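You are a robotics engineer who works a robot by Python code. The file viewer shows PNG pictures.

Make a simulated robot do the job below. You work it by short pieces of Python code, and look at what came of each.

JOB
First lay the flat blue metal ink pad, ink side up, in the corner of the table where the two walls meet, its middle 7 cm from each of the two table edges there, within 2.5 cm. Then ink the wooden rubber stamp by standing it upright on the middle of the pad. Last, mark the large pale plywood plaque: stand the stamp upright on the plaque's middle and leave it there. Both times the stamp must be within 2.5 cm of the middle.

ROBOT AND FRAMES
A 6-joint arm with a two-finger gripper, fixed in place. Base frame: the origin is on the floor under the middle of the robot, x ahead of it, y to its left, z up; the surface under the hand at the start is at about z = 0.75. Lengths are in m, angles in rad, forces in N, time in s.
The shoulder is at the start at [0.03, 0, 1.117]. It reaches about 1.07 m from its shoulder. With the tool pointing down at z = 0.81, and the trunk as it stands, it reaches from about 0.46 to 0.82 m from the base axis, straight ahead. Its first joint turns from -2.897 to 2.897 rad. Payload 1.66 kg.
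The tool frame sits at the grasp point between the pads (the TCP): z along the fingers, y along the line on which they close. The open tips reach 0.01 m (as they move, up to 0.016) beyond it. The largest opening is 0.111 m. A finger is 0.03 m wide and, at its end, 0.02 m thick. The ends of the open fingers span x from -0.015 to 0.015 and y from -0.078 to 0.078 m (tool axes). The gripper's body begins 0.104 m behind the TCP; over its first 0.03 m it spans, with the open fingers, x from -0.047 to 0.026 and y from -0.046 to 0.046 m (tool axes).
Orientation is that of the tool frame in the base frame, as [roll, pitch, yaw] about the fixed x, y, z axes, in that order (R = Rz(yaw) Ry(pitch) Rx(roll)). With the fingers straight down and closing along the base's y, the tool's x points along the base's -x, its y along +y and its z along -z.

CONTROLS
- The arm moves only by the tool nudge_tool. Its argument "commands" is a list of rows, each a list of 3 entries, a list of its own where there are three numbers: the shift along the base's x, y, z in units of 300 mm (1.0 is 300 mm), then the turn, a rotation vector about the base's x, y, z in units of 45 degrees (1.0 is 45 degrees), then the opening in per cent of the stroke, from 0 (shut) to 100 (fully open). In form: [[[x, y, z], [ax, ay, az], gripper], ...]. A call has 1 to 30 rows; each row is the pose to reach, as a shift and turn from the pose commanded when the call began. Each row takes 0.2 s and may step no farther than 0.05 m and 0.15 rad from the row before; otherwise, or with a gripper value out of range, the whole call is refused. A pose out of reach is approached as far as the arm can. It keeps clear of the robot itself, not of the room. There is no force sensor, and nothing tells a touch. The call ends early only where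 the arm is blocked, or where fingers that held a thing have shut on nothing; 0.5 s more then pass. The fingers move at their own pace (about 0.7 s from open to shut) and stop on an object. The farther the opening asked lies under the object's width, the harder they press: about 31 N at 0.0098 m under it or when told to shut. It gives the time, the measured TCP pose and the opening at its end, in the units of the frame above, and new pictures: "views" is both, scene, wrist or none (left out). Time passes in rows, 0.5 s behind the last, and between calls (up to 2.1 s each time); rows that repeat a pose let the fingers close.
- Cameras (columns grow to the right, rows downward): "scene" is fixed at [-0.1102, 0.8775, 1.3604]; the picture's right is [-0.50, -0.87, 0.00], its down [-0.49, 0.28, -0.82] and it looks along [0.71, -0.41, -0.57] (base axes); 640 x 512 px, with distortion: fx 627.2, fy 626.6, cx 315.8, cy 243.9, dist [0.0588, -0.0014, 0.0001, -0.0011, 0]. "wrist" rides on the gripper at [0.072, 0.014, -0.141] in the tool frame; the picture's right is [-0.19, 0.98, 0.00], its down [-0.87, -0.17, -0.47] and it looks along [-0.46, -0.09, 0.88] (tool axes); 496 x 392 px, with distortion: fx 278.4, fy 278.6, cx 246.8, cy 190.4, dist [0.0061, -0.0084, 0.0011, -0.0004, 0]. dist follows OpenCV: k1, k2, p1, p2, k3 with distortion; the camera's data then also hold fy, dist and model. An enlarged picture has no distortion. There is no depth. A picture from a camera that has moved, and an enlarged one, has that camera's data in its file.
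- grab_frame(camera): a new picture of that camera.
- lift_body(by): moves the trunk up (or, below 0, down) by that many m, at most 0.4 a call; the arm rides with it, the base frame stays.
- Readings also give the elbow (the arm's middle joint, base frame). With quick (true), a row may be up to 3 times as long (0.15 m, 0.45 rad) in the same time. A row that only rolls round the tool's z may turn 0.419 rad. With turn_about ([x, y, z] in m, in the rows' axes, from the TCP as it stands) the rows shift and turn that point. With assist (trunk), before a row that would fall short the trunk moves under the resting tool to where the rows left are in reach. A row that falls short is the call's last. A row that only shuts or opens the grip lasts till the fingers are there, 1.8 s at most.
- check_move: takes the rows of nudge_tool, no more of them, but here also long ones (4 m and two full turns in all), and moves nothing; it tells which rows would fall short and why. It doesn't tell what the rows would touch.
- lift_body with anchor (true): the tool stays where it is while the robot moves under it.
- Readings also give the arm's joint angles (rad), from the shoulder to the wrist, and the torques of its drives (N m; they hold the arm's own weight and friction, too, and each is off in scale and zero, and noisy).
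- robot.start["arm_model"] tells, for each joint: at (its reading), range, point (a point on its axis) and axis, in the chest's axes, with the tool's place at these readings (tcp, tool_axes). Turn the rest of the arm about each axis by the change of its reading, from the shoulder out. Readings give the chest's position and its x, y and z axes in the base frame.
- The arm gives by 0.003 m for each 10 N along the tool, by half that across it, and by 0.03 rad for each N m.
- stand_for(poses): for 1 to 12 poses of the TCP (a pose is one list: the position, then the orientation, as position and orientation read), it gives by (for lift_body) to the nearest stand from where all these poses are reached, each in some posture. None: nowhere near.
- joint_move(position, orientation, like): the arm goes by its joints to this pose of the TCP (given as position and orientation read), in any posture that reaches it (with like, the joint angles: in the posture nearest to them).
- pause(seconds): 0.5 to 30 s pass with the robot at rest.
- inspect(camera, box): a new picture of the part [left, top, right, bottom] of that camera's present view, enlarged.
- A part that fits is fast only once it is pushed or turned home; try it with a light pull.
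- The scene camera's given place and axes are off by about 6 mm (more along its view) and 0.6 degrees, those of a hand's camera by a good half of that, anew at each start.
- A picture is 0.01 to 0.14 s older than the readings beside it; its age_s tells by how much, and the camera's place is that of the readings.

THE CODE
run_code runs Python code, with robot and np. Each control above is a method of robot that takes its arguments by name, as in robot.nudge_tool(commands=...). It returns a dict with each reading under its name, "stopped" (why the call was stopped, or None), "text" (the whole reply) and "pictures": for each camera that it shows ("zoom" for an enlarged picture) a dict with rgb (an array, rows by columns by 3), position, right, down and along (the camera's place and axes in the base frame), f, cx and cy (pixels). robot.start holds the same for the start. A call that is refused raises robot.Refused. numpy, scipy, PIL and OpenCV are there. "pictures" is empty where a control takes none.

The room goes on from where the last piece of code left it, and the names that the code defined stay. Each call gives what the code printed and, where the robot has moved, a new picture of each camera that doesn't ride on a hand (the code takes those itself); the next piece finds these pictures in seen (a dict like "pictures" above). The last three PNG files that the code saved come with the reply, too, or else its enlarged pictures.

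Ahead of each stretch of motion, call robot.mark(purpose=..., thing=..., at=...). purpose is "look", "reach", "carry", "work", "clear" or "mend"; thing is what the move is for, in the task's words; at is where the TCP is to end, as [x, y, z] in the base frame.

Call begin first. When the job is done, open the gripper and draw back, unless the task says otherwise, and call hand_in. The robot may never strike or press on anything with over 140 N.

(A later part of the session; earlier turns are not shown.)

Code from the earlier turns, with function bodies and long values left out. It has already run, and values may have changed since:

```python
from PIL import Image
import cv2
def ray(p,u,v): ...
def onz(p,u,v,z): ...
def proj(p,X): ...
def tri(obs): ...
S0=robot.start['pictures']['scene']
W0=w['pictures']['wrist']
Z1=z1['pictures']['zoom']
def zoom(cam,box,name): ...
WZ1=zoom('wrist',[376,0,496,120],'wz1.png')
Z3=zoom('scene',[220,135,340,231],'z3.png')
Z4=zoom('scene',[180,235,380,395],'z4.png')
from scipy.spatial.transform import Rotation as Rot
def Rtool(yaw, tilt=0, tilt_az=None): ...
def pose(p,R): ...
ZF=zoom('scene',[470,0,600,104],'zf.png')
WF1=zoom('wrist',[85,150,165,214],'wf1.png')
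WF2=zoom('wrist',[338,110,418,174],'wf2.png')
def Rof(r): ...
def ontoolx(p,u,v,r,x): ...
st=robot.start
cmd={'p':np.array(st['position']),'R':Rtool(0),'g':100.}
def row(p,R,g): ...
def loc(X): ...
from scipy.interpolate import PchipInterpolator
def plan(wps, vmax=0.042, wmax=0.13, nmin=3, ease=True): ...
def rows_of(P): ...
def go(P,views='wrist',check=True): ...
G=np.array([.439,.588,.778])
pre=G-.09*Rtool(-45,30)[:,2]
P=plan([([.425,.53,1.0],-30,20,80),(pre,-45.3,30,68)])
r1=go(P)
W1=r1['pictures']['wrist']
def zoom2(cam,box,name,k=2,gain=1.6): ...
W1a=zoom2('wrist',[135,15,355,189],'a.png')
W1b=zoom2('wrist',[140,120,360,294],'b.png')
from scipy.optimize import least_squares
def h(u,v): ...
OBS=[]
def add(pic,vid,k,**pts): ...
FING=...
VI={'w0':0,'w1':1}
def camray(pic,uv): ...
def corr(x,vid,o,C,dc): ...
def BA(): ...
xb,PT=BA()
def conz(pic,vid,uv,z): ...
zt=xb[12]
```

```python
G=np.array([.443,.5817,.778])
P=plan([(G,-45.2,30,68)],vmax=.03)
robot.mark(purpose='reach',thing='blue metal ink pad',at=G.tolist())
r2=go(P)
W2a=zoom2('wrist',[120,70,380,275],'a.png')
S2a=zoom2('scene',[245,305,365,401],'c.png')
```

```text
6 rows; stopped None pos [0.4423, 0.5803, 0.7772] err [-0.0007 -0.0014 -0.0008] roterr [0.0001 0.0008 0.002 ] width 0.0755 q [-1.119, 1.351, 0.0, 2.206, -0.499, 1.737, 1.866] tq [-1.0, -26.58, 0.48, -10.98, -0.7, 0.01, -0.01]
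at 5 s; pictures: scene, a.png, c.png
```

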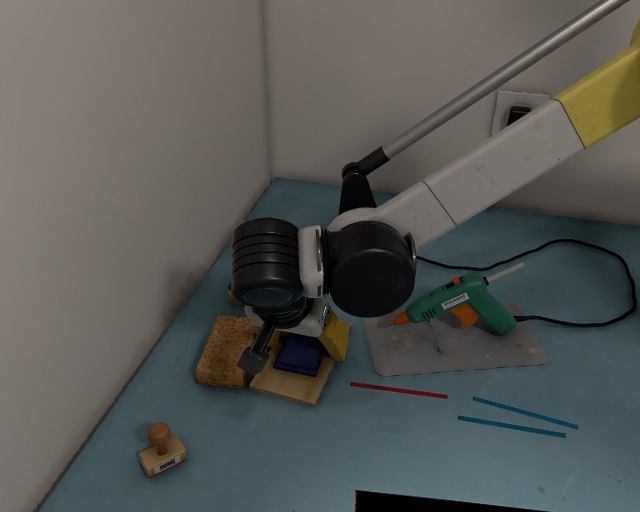

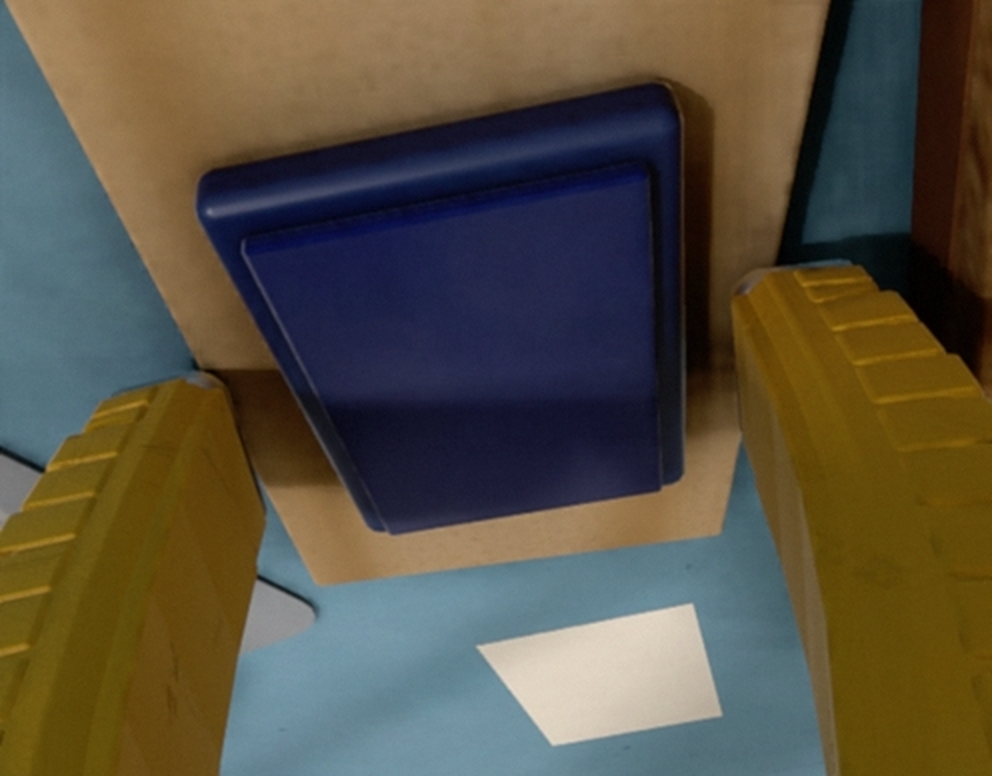

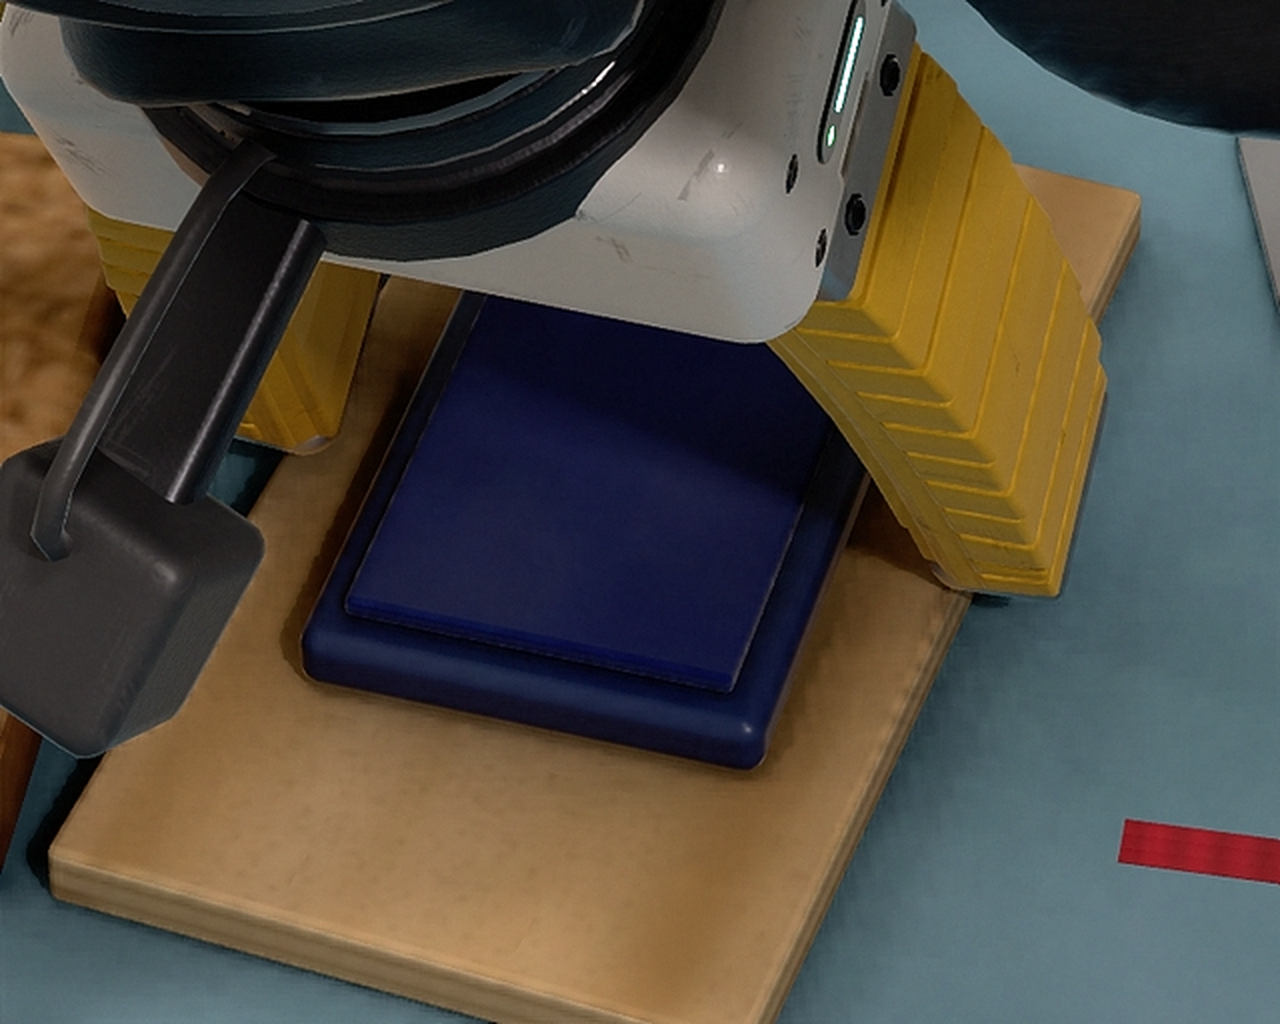

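```python
VI['w2']=2
add(W2a,'w2',2,qFL=(722,534),qFR=(317,586),iFL=(661,489),iFR=(391,534),iNR=(243,254),iNL=(648,177),tPNR=(476,646),tPNL=(693,603),tPFR=(553,746),tPFL=(722,715))
FING+=[('f1',1,S2a,'s',r2,h(336,433)),('f1',-1,S2a,'s',r2,h(924,561))]
xb,PT=BA()
def ctri(obs):
    A=np.zeros((3,3));b=np.zeros(3);rs=[corr(xb,vid,*camray(pic,uv)) for pic,vid,uv in obs]
    for o,d in rs:
        M=np.eye(3)-np.outer(d,d);A+=M;b+=M@o
    X=np.linalg.solve(A,b)
    return X,[round(float(np.linalg.norm(np.cross(X-o,d))),4) for o,d in rs]
print(ctri([(S2a,'s',h(336,433)),(W2a,'w2',h(735,297))]),ctri([(S2a,'s',h(924,561)),(W2a,'w2',h(224,390))]))
print(ctri([(S2a,'s',h(305,455)),(W2a,'w2',h(762,268))]),ctri([(S2a,'s',h(952,590)),(W2a,'w2',h(195,371))]))
```

```text
cost 17.48862435291091 scene [ 0.0001 -0.0007 -0.004   0.003  -0.0063 -0.0072] wrist [-0.0016 -0.0021  0.0029  0.0058  0.0005 -0.0003] table 0.7479209941858951 0.00146276515877621 fing [0.0153 0.0622 0.0073 0.0134 0.0393 0.0099]
iFL [0.485  0.5736 0.7675] [0.0011 0.0012 0.0015]
iFR [0.4499 0.5386 0.7675] [0.0011 0.0012 0.0015]
iNL [0.4318 0.6272 0.7676] [0.0011 0.0012 0.0015]
iNR [0.3965 0.5922 0.7676] [0.0012 0.0012 0.0015]
qFL [0.5274 0.5514 0.7554] [0.001  0.0012 0.0015]
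qFR [0.4592 0.4925 0.7553] [0.0011 0.0011 0.0015]
qNL [0.4223 0.6729 0.7553] [0.0012 0.0013 0.0015]
qNR [0.3543 0.6141 0.7553] [0.0012 0.0012 0.0015]
tPFL [0.6396 0.4465 0.7479] [0.0013 0.0014 0.0015]
tPFR [0.6017 0.3999 0.748 ] [0.001  0.0011 0.0015]
tPNL [0.562  0.51   0.7478] [0.001  0.0011 0.0015]
tPNR [0.524  0.4632 0.7479] [0.001  0.0011 0.0015]
tRf [0.3691 0.5519 0.748 ] [0.0012 0.0012 0.0015]
tRn [0.3638 0.5564 0.7478] [0.0012 0.0012 0.0015]
(array([0.4722, 0.6084, 0.7542]), [0.0007, 0.0007]) (array([0.4092, 0.5573, 0.7608]), [0.0003, 0.0003])
(array([0.4796, 0.6098, 0.7453]), [0.0007, 0.0007]) (array([0.4053, 0.5555, 0.7577]), [0.0002, 0.0002])
at 5 s; pictures: none, as the robot has not moved
```

```python
G2=G+[.0004,.0006,-.0007]
robot.mark(purpose='reach',thing='blue metal ink pad',at=G2.tolist())
r3=go(np.array([[*G2,-45.2,30,56],[*G2,-45.2,30,40]]))
W3a=zoom2('wrist',[120,70,380,275],'a.png')
S3a=zoom2('scene',[245,305,365,401],'c.png')
```

```text
2 rows; stopped None pos [0.4424, 0.581, 0.7791] err [-0.001  -0.0013  0.0018] roterr [-0.0007 -0.0027  0.0011] width 0.0553 q [-1.121, 1.351, 0.0, 2.201, -0.499, 1.737, 1.866] tq [-0.17, -25.21, 0.54, -9.34, -0.6, -0.09, 0.06]
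at 6 s; pictures: scene, a.png, c.png
```

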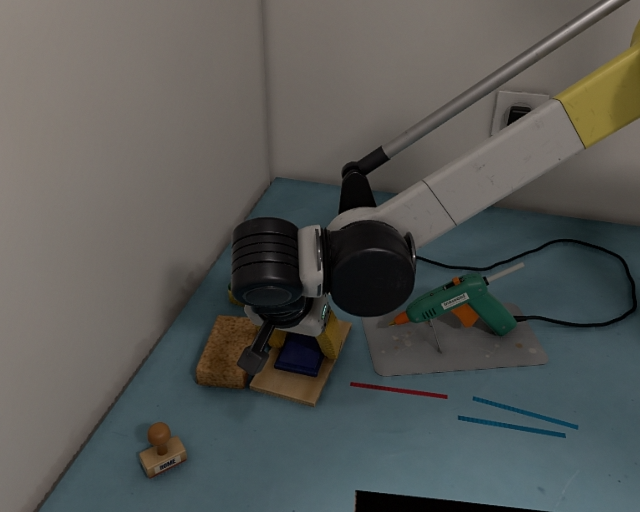

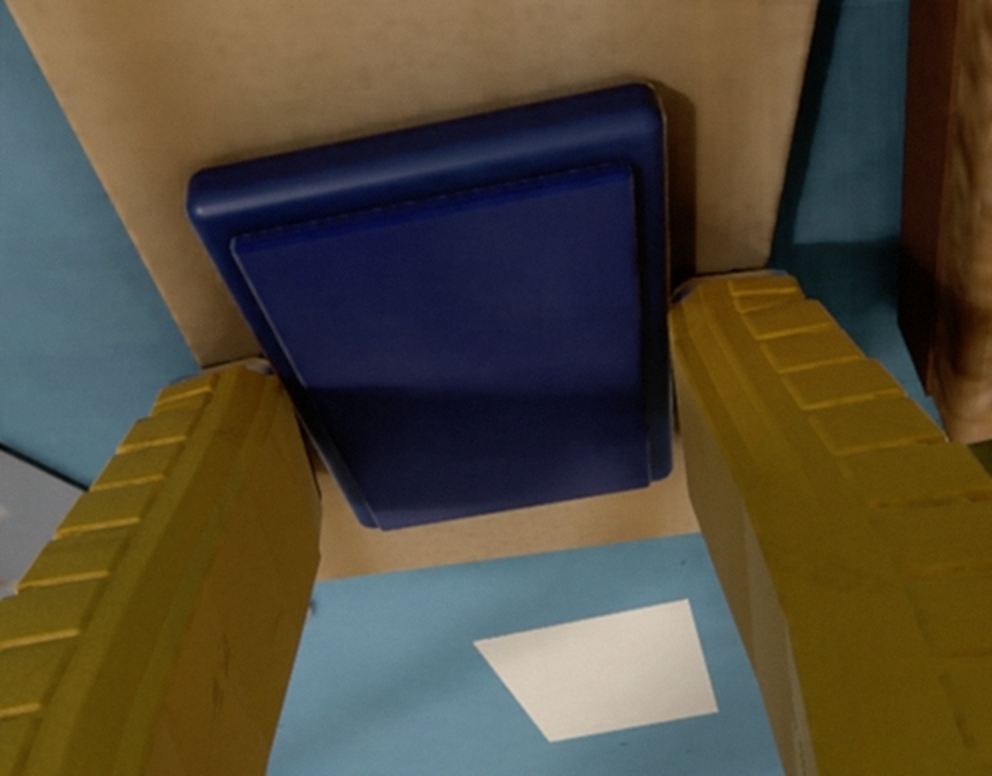

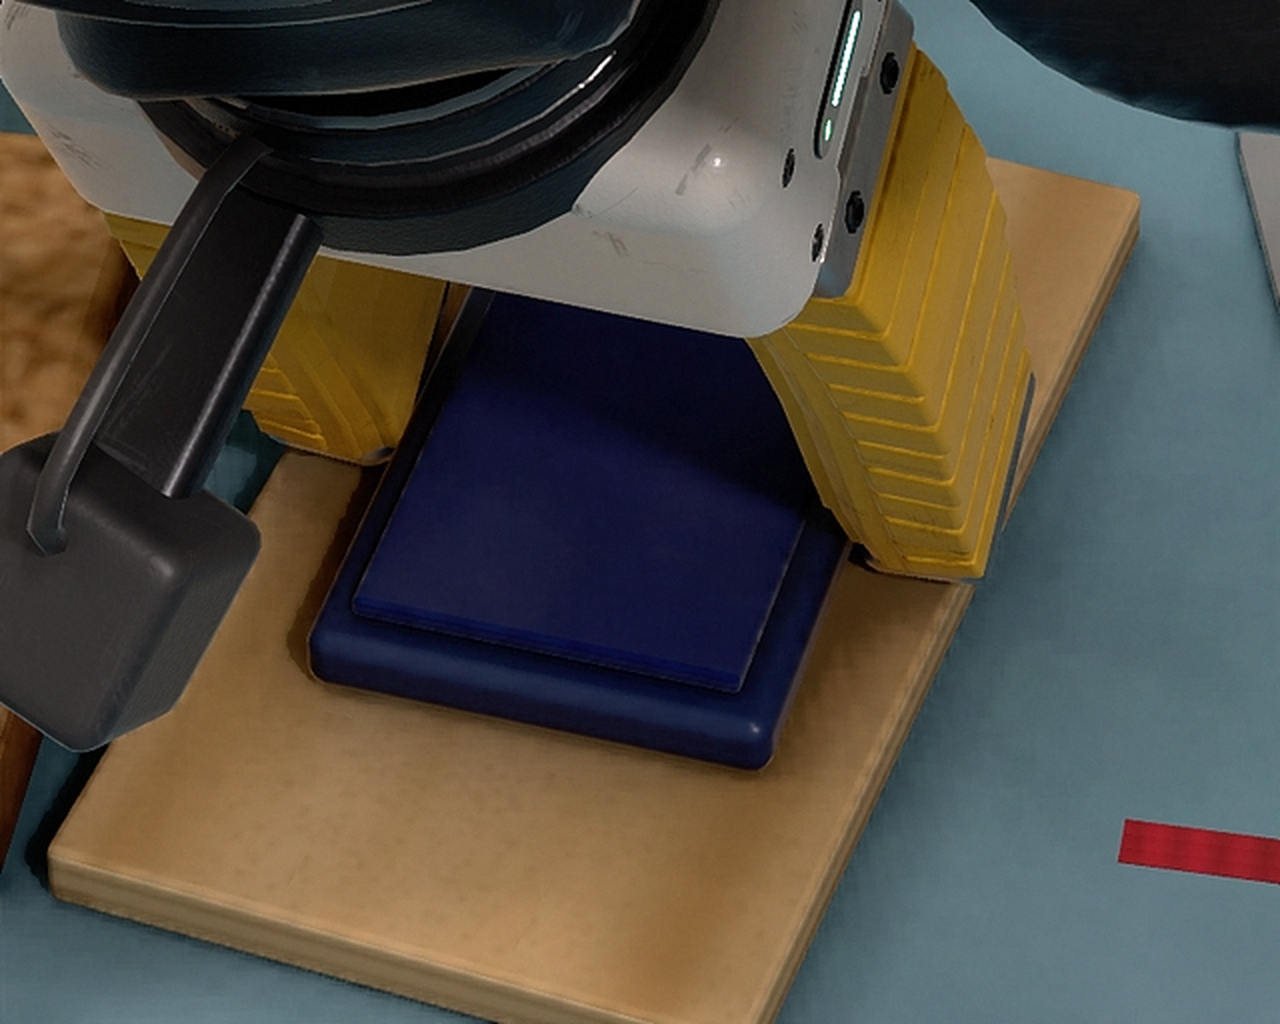

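```python
zt=xb[12]
Cn=conz(Z3,'s',(298,224),zt);print('corner',Cn,conz(W0,'w0',(340,291),zt))
for z in (.75,.76,.77,.78,.79): print('wall corner',conz(Z3,'s',(261,150),z))
print('sponge',[conz(Z4,'s',uv,.778) for uv in [(250,63),(357,95),(268,207),(153,160)]])
L1=np.array([.455,.573,.835])
robot.mark(purpose='carry',thing='blue metal ink pad',at=L1.tolist())
r4=go(plan([(G2+[0,0,.025],-45.2,30,40),(L1,-43,30,40)],vmax=.025))
W4a=zoom2('wrist',[120,70,380,275],'a.png')
S4a=zoom2('scene',[215,255,395,399],'c.png')
```

```text
corner [0.9252 0.3845 0.7479] [0.9243 0.3814 0.7479]
wall corner [0.9848 0.3712 0.75  ]
wall corner [0.9669 0.3795 0.76  ]
wall corner [0.949  0.3878 0.77  ]
wall corner [0.9311 0.3961 0.78  ]
wall corner [0.9132 0.4044 0.79  ]
sponge [array([0.6521, 0.5511, 0.778 ]), array([0.6016, 0.5168, 0.778 ]), array([0.5447, 0.5925, 0.778 ]), array([0.6027, 0.6246, 0.778 ])]
5 rows; stopped None pos [0.4555, 0.5732, 0.8348] err [ 0.0005  0.0002 -0.0002] roterr [-0.0007 -0.004  -0.0028] width 0.0549 q [-1.103, 1.222, 0.0, 2.166, -0.51, 1.712, 1.82] tq [-0.89, -25.62, 0.36, -11.32, -0.92, 0.08, 0.03]
at 7 s; pictures: scene, a.png, c.png
```

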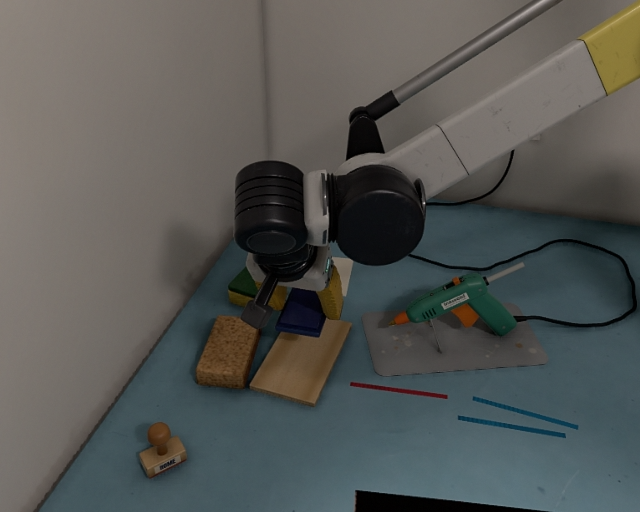

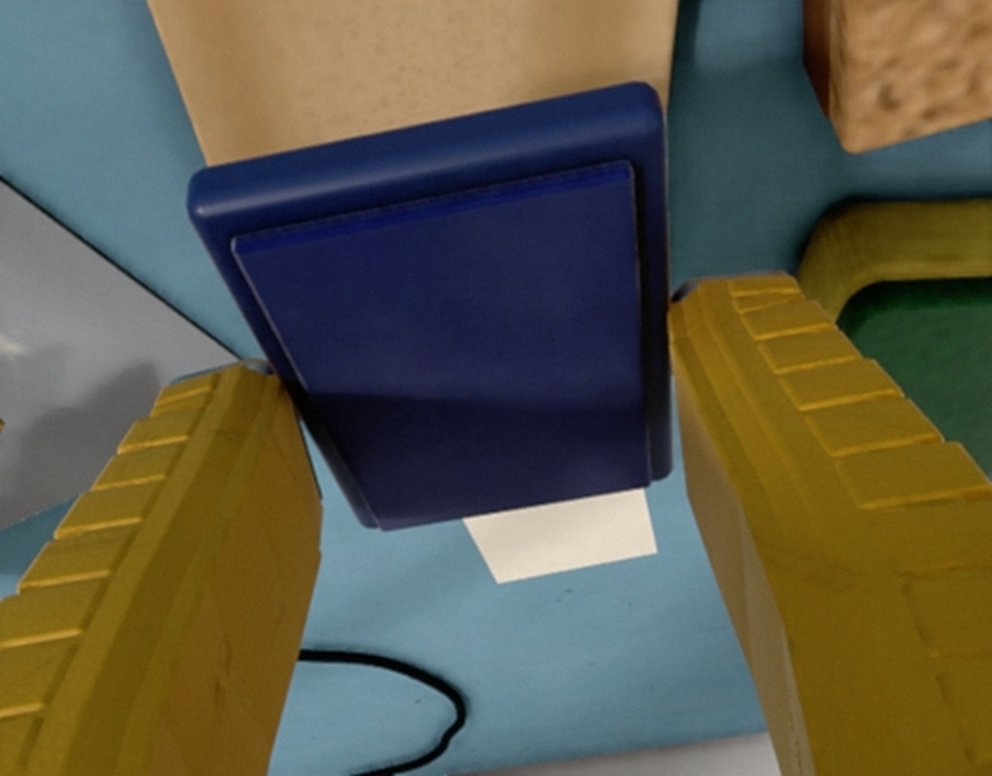

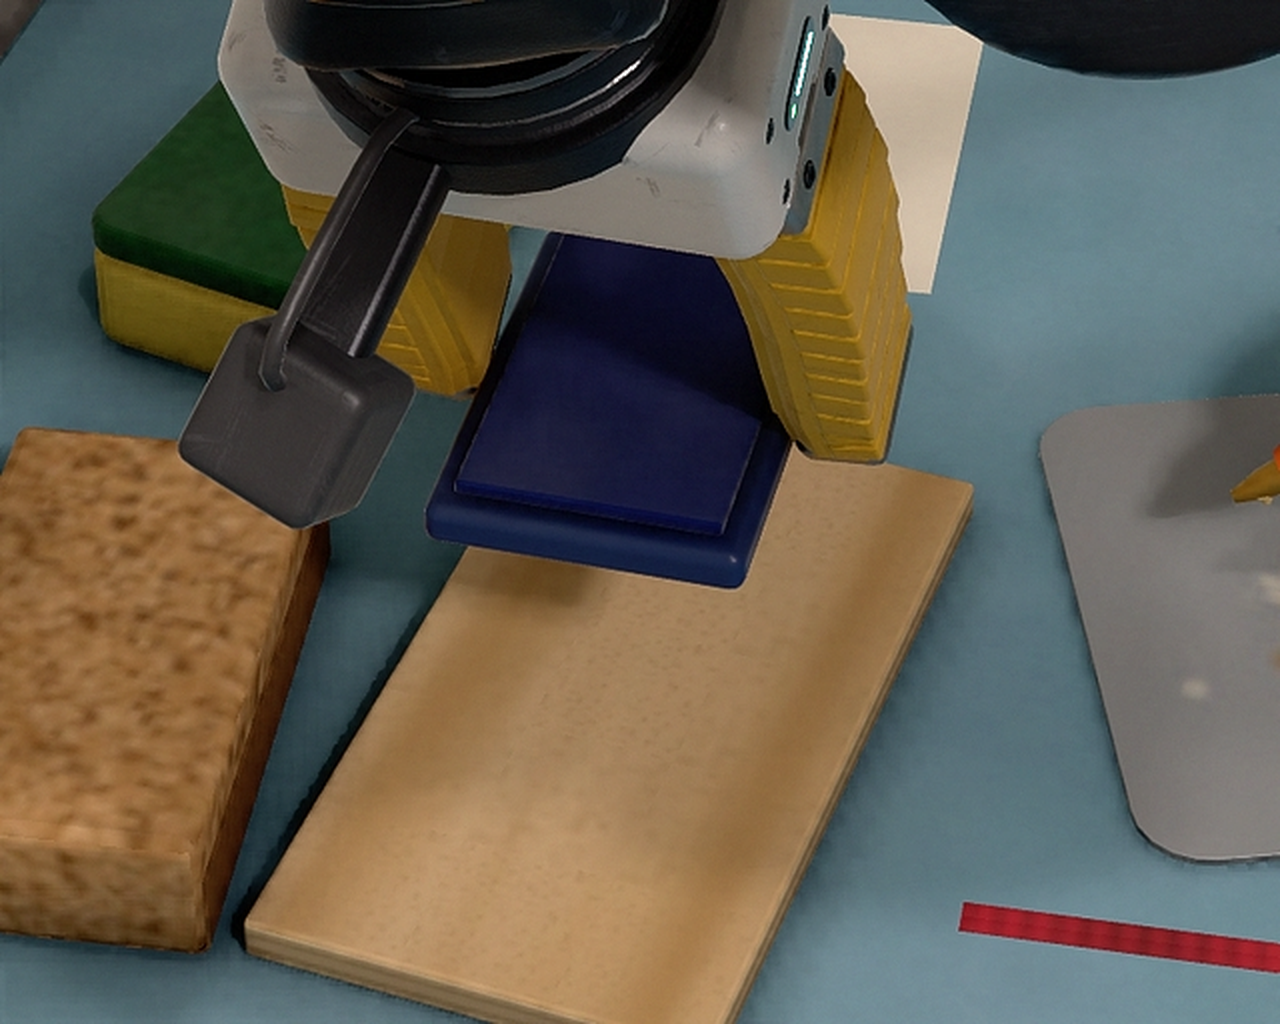

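```python
A1=np.array([.820,.382,.795])
P=plan([([.63,.465,.85],-5,30,40),([.785,.392,.825],22,30,40),(A1,26,30,40)],vmax=.036,wmax=.12);print(P)
robot.mark(purpose='carry',thing='blue metal ink pad',at=A1.tolist())
r5=go(P)
W5=r5['pictures']['wrist']
W5a=zoom2('wrist',[0,0,496,392],'a.png')
W5b=zoom2('wrist',[170,160,330,286],'b.png')
S5a=zoom2('scene',[220,135,380,263],'c.png')
```

```text
[[  0.4616   0.5684   0.8365 -41.4008  30.      40.    ]
 [  0.4818   0.5545   0.8404 -36.6034  30.      40.    ]
 [  0.5095   0.5362   0.8444 -30.2291  30.      40.    ]
 [  0.5377   0.5183   0.8472 -23.9695  30.      40.    ]
 [  0.5663   0.5009   0.8488 -17.8475  30.      40.    ]
 [  0.5952   0.4841   0.8497 -11.8736  30.      40.    ]
 [  0.6246   0.4679   0.85    -6.0551  30.      40.    ]
 [  0.6541   0.4522   0.8493  -0.3545  30.      40.    ]
 [  0.6838   0.4368   0.8468   5.255   30.      40.    ]
 [  0.7135   0.422    0.8426  10.6802  30.      40.    ]
 [  0.7434   0.4083   0.8366  15.8038  30.      40.    ]
 [  0.7736   0.396    0.8286  20.4402  30.      40.    ]
 [  0.8017   0.3868   0.814   24.0561  30.      40.    ]
 [  0.8155   0.3831   0.7998  25.5475  30.      40.    ]
 [  0.82     0.382    0.795   26.      30.      40.    ]]
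15 rows; stopped stopped in row 10: the held thing left the tool; the commanded pose is now the measured one pos [0.7077, 0.4234, 0.8452] err [-0.1123  0.0414  0.0502] roterr [-0.0001 -0.0015 -0.2845] width 0.0448 q [-0.627, 1.08, 0.0, 2.314, -0.253, 1.103, 0.518] tq [-1.32, -24.89, 0.39, -11.06, -0.37, -0.83, 0.03]
at 10 s; pictures: scene, a.png, b.png, c.png
```

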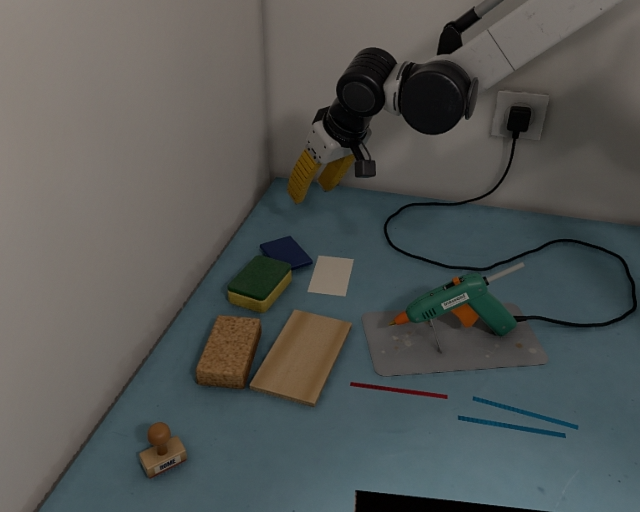

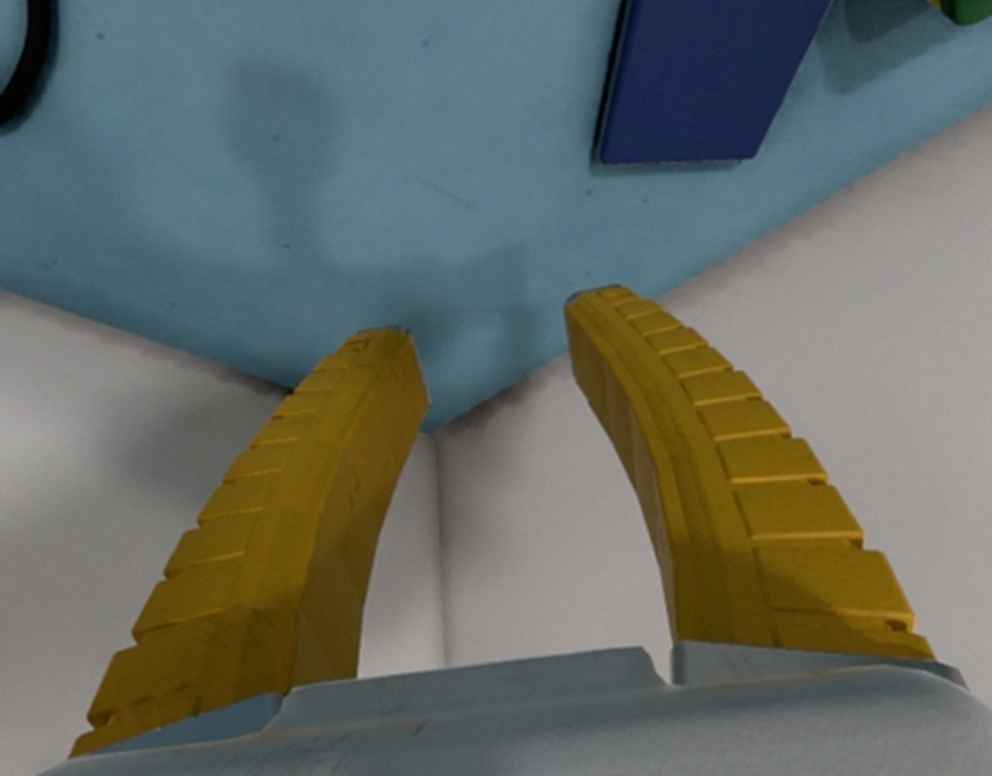

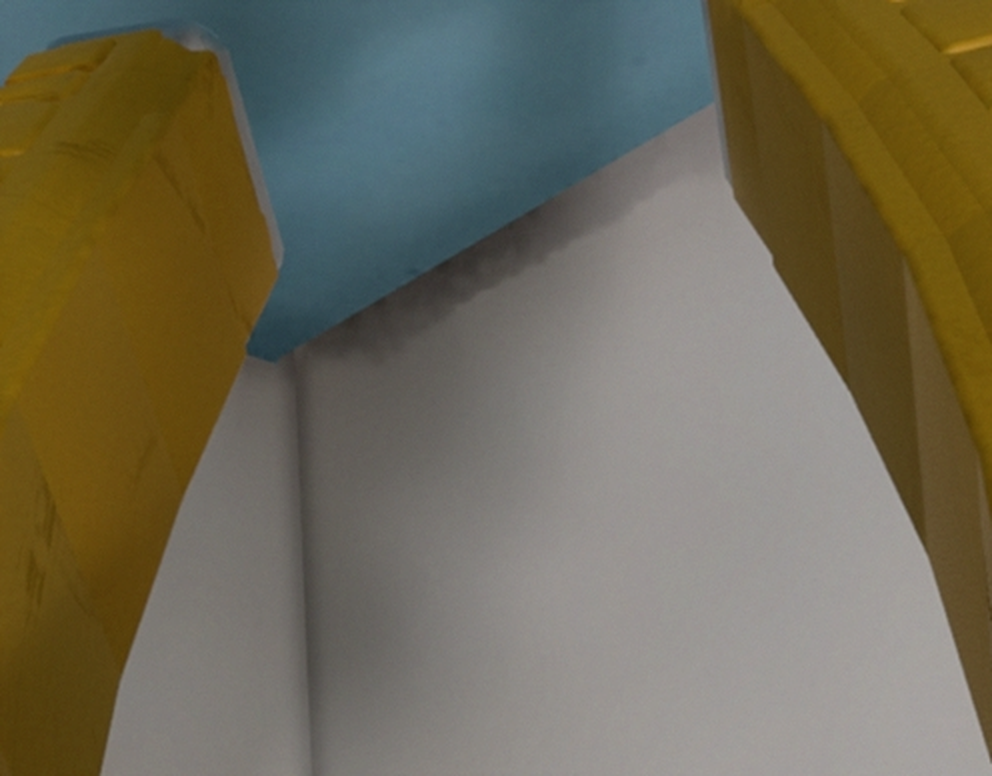

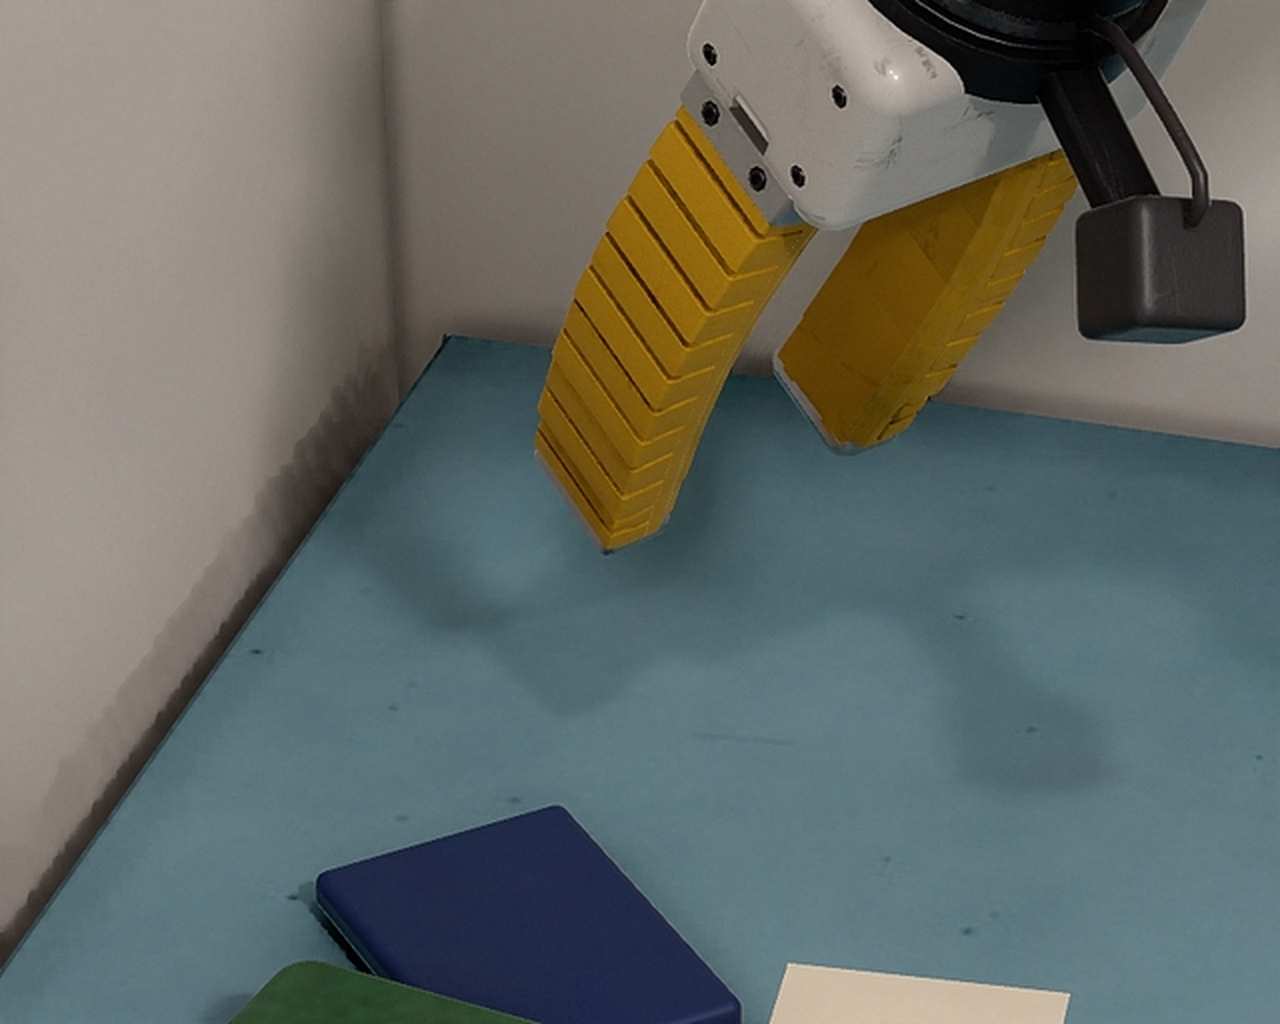

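```python
def sync(r):
    R=Rof(r);y=np.degrees(np.arctan2(-R[0,1],R[1,1]));f=np.array([np.cos(np.radians(y)),np.sin(np.radians(y)),0])
    cmd.update(p=np.array(r['position']),R=R,yaw=y,tilt=np.degrees(np.arctan2(R[:,2]@f,-R[2,2])))
sync(r5);print(cmd);print(r5['text'])
S5b=zoom2('scene',[220,220,340,316],'a.png')
W5c=zoom2('wrist',[280,0,496,171],'b.png')
S5=robot.grab_frame(camera='scene')['pictures']['scene']
def cproj(pic,vid,X):
    C=np.array([pic['right'],pic['down'],pic['along']]).T
    e=xb[0:6] if vid=='s' else (xb[6:12]+xb[13+6*VI[vid]:19+6*VI[vid]] if vid in VI else xb[6:12])
    c=Rot.from_rotvec(e[3:]).inv().apply((np.reshape(X,(-1,3))-pic['position']-C@e[:3])@C)
    K=np.array([[pic['f'],0,pic['cx']],[0,pic.get('fy',pic['f']),pic['cy']],[0,0,1.]])
    return cv2.projectPoints(c.reshape(-1,1,3),np.zeros(3),np.zeros(3),K,np.array(pic.get('dist',np.zeros(5)),float))[0].reshape(-1,2)
def topmap(pic,vid,name,x0=.1,x1=1.,y0=0,y1=.95,s=1000,z=None):
    xs=np.arange(x0,x1,1/s);ys=np.arange(y1,y0,-1/s);X,Y=np.meshgrid(xs,ys)
    uv=cproj(pic,vid,np.stack([X,Y,np.full_like(X,zt if z is None else z)],-1)).reshape(*X.shape,2).astype('float32')
    im=np.clip(cv2.remap(pic['rgb'],uv[...,0],uv[...,1],cv2.INTER_LINEAR)*1.5,0,255).astype('uint8')
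    for a in np.arange(0,1.01,.1):
        c=int(round((a-x0)*s));cv2.line(im,(c,0),(c,5000),(255,255,255),1);cv2.putText(im,'%.1f'%a,(c+2,12),0,.45,(255,255,0))
        c=int(round((y1-a)*s));cv2.line(im,(0,c),(5000,c),(255,255,255),1);cv2.putText(im,'%.1f'%a,(2,c-2),0,.45,(255,255,0))
    Image.fromarray(im).save(name)
topmap(S5,'s','c.png')
```

```text
{'p': array([0.7077, 0.4234, 0.8452]), 'R': array([[-0.8529, -0.1685,  0.4941],
       [-0.1461,  0.9857,  0.084 ],
       [-0.5012, -0.0005, -0.8653]]), 'g': np.float64(40.0), 'yaw': np.float64(9.699923821469941), 'tilt': np.float64(30.080291876258645)}
t: 9.7
position: [0.7077, 0.4234, 0.8452]
orientation: [-3.141, 0.525, -2.972]
width: 0.0448
joint angles: [-0.627, 1.08, 0.0, 2.314, -0.253, 1.103, 0.518]
joint torques: [-1.32, -24.89, 0.39, -11.06, -0.37, -0.83, 0.03]
elbow: [0.3004, 0.1945, 1.2919]
joints allow a turn about the tool's z of: [2.443, -3.491]
trunk travel left (down, up): [-0.115, 0.475]
chest position: [0.0001, -0.0004, 1.1179]
chest axes: [[1.0, -0.0001, -0.0002], [0.0001, 1.0, 0.0001], [0.0002, -0.0001, 1.0]]
stopped in row 10: the held thing left the tool; the commanded pose is now the measured one
at 10 s; pictures: a.png, b.png, c.png
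```

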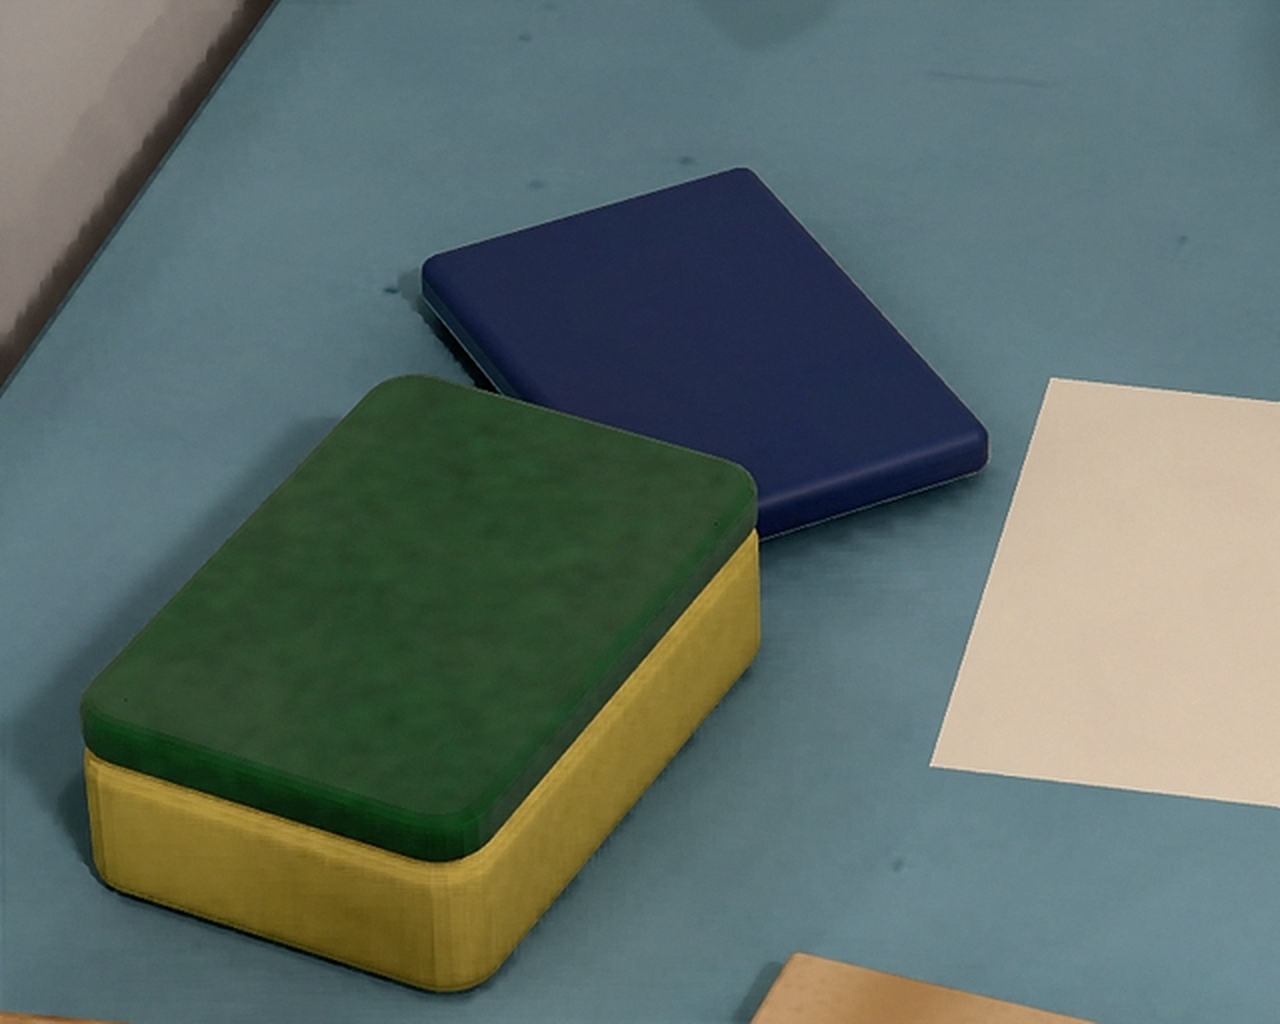

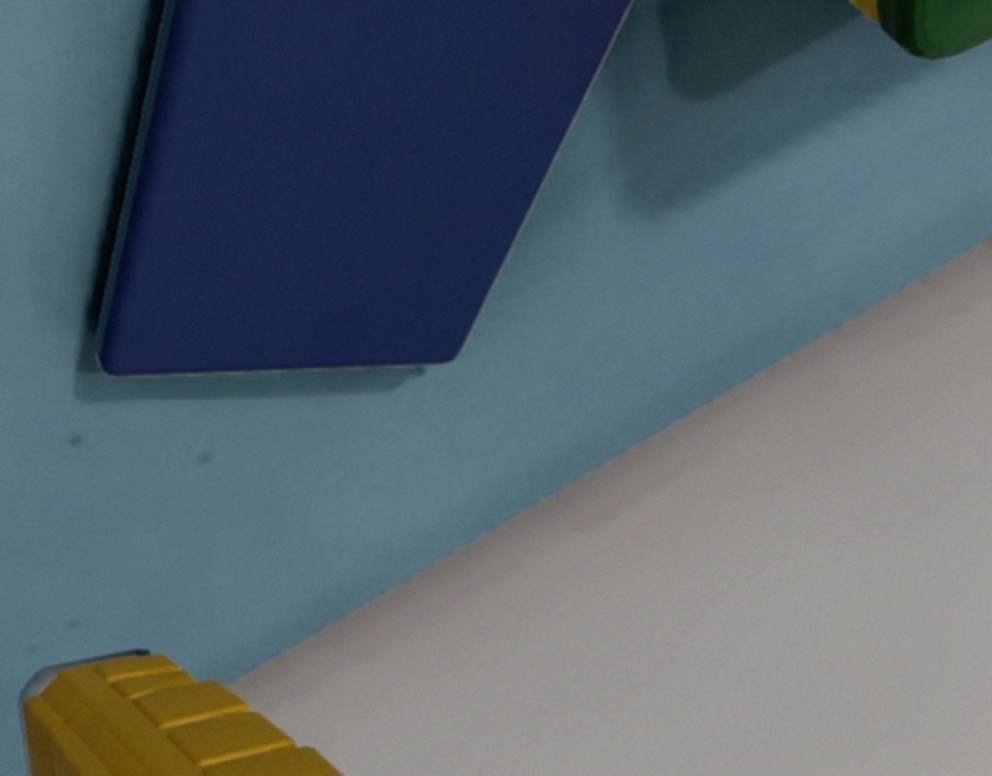

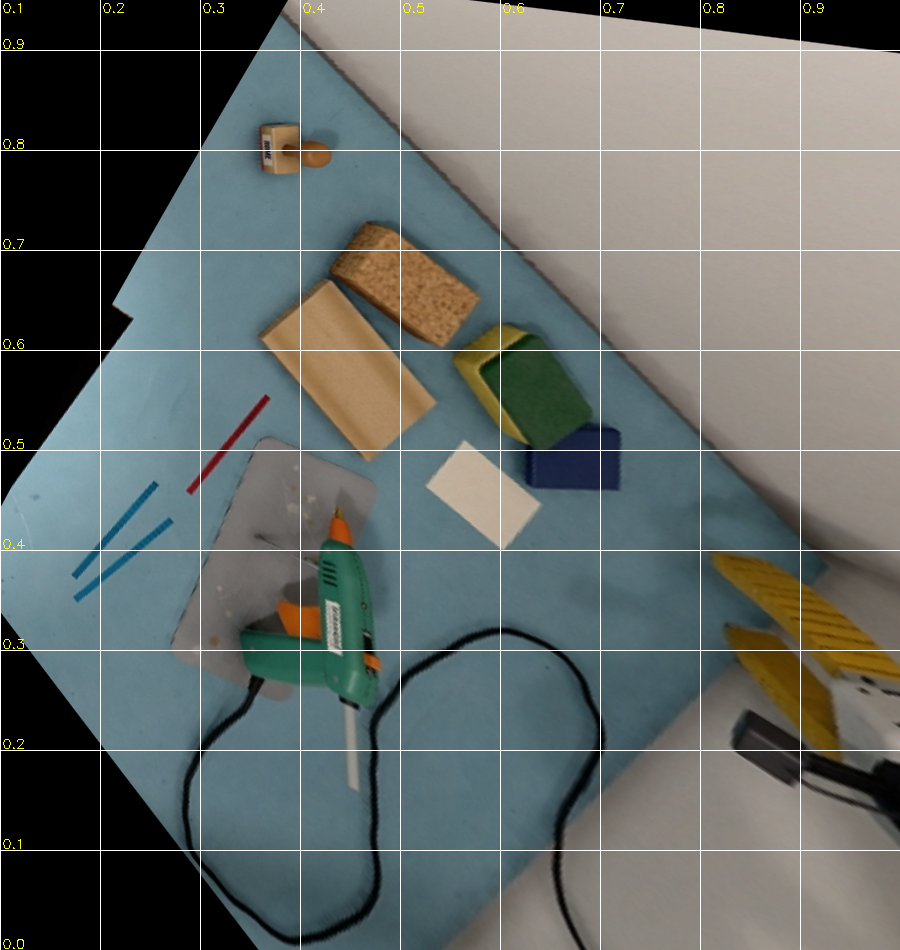

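```python
VI['w5']=3
add(S5b,'s',2,tD1=(686,160),tD2=(535,185),tD3=(391,290))
add(W5c,'w5',2,tD1=(75,440),tD2=(205,458),tD3=(420,370))
add(S5a,'s',2,tC=(448,336));add(W5b,'w5',2,tC=(274,363))
FING+=[('f5',1,W5c,'w5',r5,h(25,700)),('f5',-1,W5b,'w5',r5,h(217,52)),('f5',-1,S5a,'s',r5,h(840,442))]
xb,PT=BA();zt=xb[12]
pc=[conz(S5b,'s',h(*uv),zt+.0115) for uv in [(419,261),(748,165),(990,431)]];print('pad',pc,(pc[0]+pc[2])/2)
print('pad w',[conz(W5c,'w5',h(*uv),zt+.0115) for uv in [(102,377),(455,362),(632,0),(175,0)]])
print('sponge now',[conz(S5b,'s',h(*uv),zt) for uv in [(761,650),(488,982),(425,990),(105,886)]])
print('sponge before',[conz(Z4,'s',uv,zt) for uv in [(358,146),(274,246),(255,248),(160,217)]])
print('sponge top',ctri([(S5b,'s',h(410,374)),(W5c,'w5',h(935,58))]))
# wall corner line: cross the two vertical planes
o1,d1=corr(xb,'s',*camray(S5a,h(390,150)));o2,d2=corr(xb,'w5',*camray(W5b,h(305,550)))
t=np.linalg.solve(np.c_[d1[:2],-d2[:2]],(o2-o1)[:2]);WC=o1+t[0]*d1;print('wall corner',WC)
EL=[conz(W5a,'w5',h(990,104),zt),conz(W5a,'w5',h(660,301),zt),conz(S0,'s',(40,510),zt)];EB=[conz(W5a,'w5',h(0,288),zt),conz(W5a,'w5',h(290,390),zt),conz(W0,'w0',(33,123),zt)];print(EL,EB)
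print('gun stick',ctri([(S0,'s',(524,265)),(W0,'w0',(281,8))]))
WN=zoom2('wrist',[260,130,400,241],'a.png')
SN=zoom2('scene',[270,30,500,214],'b.png')
```

```text
cost 23.550213692733532 scene [ 0.001  -0.0013 -0.0035  0.0026 -0.0079 -0.0074] wrist [-0.0011 -0.0018  0.0027  0.0061  0.0016 -0.0005] table 0.7486560744695919 0.001207787216129231 fing [0.0148 0.0625 0.0075 0.0131 0.0393 0.0097 0.016  0.0225 0.0072]
iFL [0.485  0.5742 0.7681] [0.0008 0.0008 0.0012]
iFR [0.45   0.5391 0.7682] [0.0008 0.0009 0.0012]
iNL [0.4318 0.6275 0.7683] [0.0008 0.0008 0.0013]
iNR [0.3966 0.5926 0.7682] [0.0008 0.0009 0.0013]
qFL [0.5274 0.5519 0.756 ] [0.0009 0.0008 0.0013]
qFR [0.4593 0.4931 0.7559] [0.0009 0.0008 0.0012]
qNL [0.4223 0.6732 0.7559] [0.0008 0.0009 0.0013]
qNR [0.3545 0.6144 0.7559] [0.0009 0.0009 0.0013]
tC [0.9253 0.3857 0.7487] [0.0018 0.0009 0.0013]
tD1 [0.723  0.4696 0.7487] [0.001  0.0005 0.0013]
tD2 [0.7288 0.4947 0.7487] [0.001  0.0006 0.0012]
tD3 [0.7124 0.5286 0.7488] [0.001  0.0007 0.0012]
tPFL [0.6393 0.4475 0.7487] [0.0012 0.001  0.0013]
tPFR [0.6017 0.4008 0.7487] [0.0009 0.0008 0.0012]
tPNL [0.5619 0.5107 0.7485] [0.0008 0.0007 0.0012]
tPNR [0.524  0.4639 0.7486] [0.0008 0.0008 0.0012]
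tRf [0.3692 0.5524 0.7487] [0.0009 0.0009 0.0012]
tRn [0.3639 0.5569 0.7486] [0.0009 0.0009 0.0013]
pad [array([0.7027, 0.5275, 0.7602]), array([0.7016, 0.4688, 0.7602]), array([0.6175, 0.4705, 0.7602])] [0.6601 0.499  0.7602]
pad w [array([0.7016, 0.4685, 0.7602]), array([0.7025, 0.5267, 0.7602]), array([0.6501, 0.5277, 0.7602]), array([0.6481, 0.4683, 0.7602])]
sponge now [array([0.5992, 0.5201, 0.7487]), array([0.5504, 0.5889, 0.7487]), array([0.5532, 0.5974, 0.7487]), array([0.5962, 0.6276, 0.7487])]
sponge before [array([0.5996, 0.5186, 0.7487]), array([0.551 , 0.5884, 0.7487]), array([0.5541, 0.5968, 0.7487]), array([0.5967, 0.6266, 0.7487])]
sponge top (array([0.6478, 0.5538, 0.7814]), [0.0004, 0.0004])
wall corner [0.9468 0.3896 0.7929]
[array([0.6929, 0.6178, 0.7487]), array([0.7954, 0.5188, 0.7487]), array([0.3791, 0.9336, 0.7487])] [array([0.7552, 0.2177, 0.7487]), array([0.8539, 0.3107, 0.7487]), array([ 0.414 , -0.1244,  0.7487])]
gun stick (array([0.3385, 0.3042, 0.8694]), [0.0012, 0.0012])
at 10 s; pictures: a.png, b.png
```

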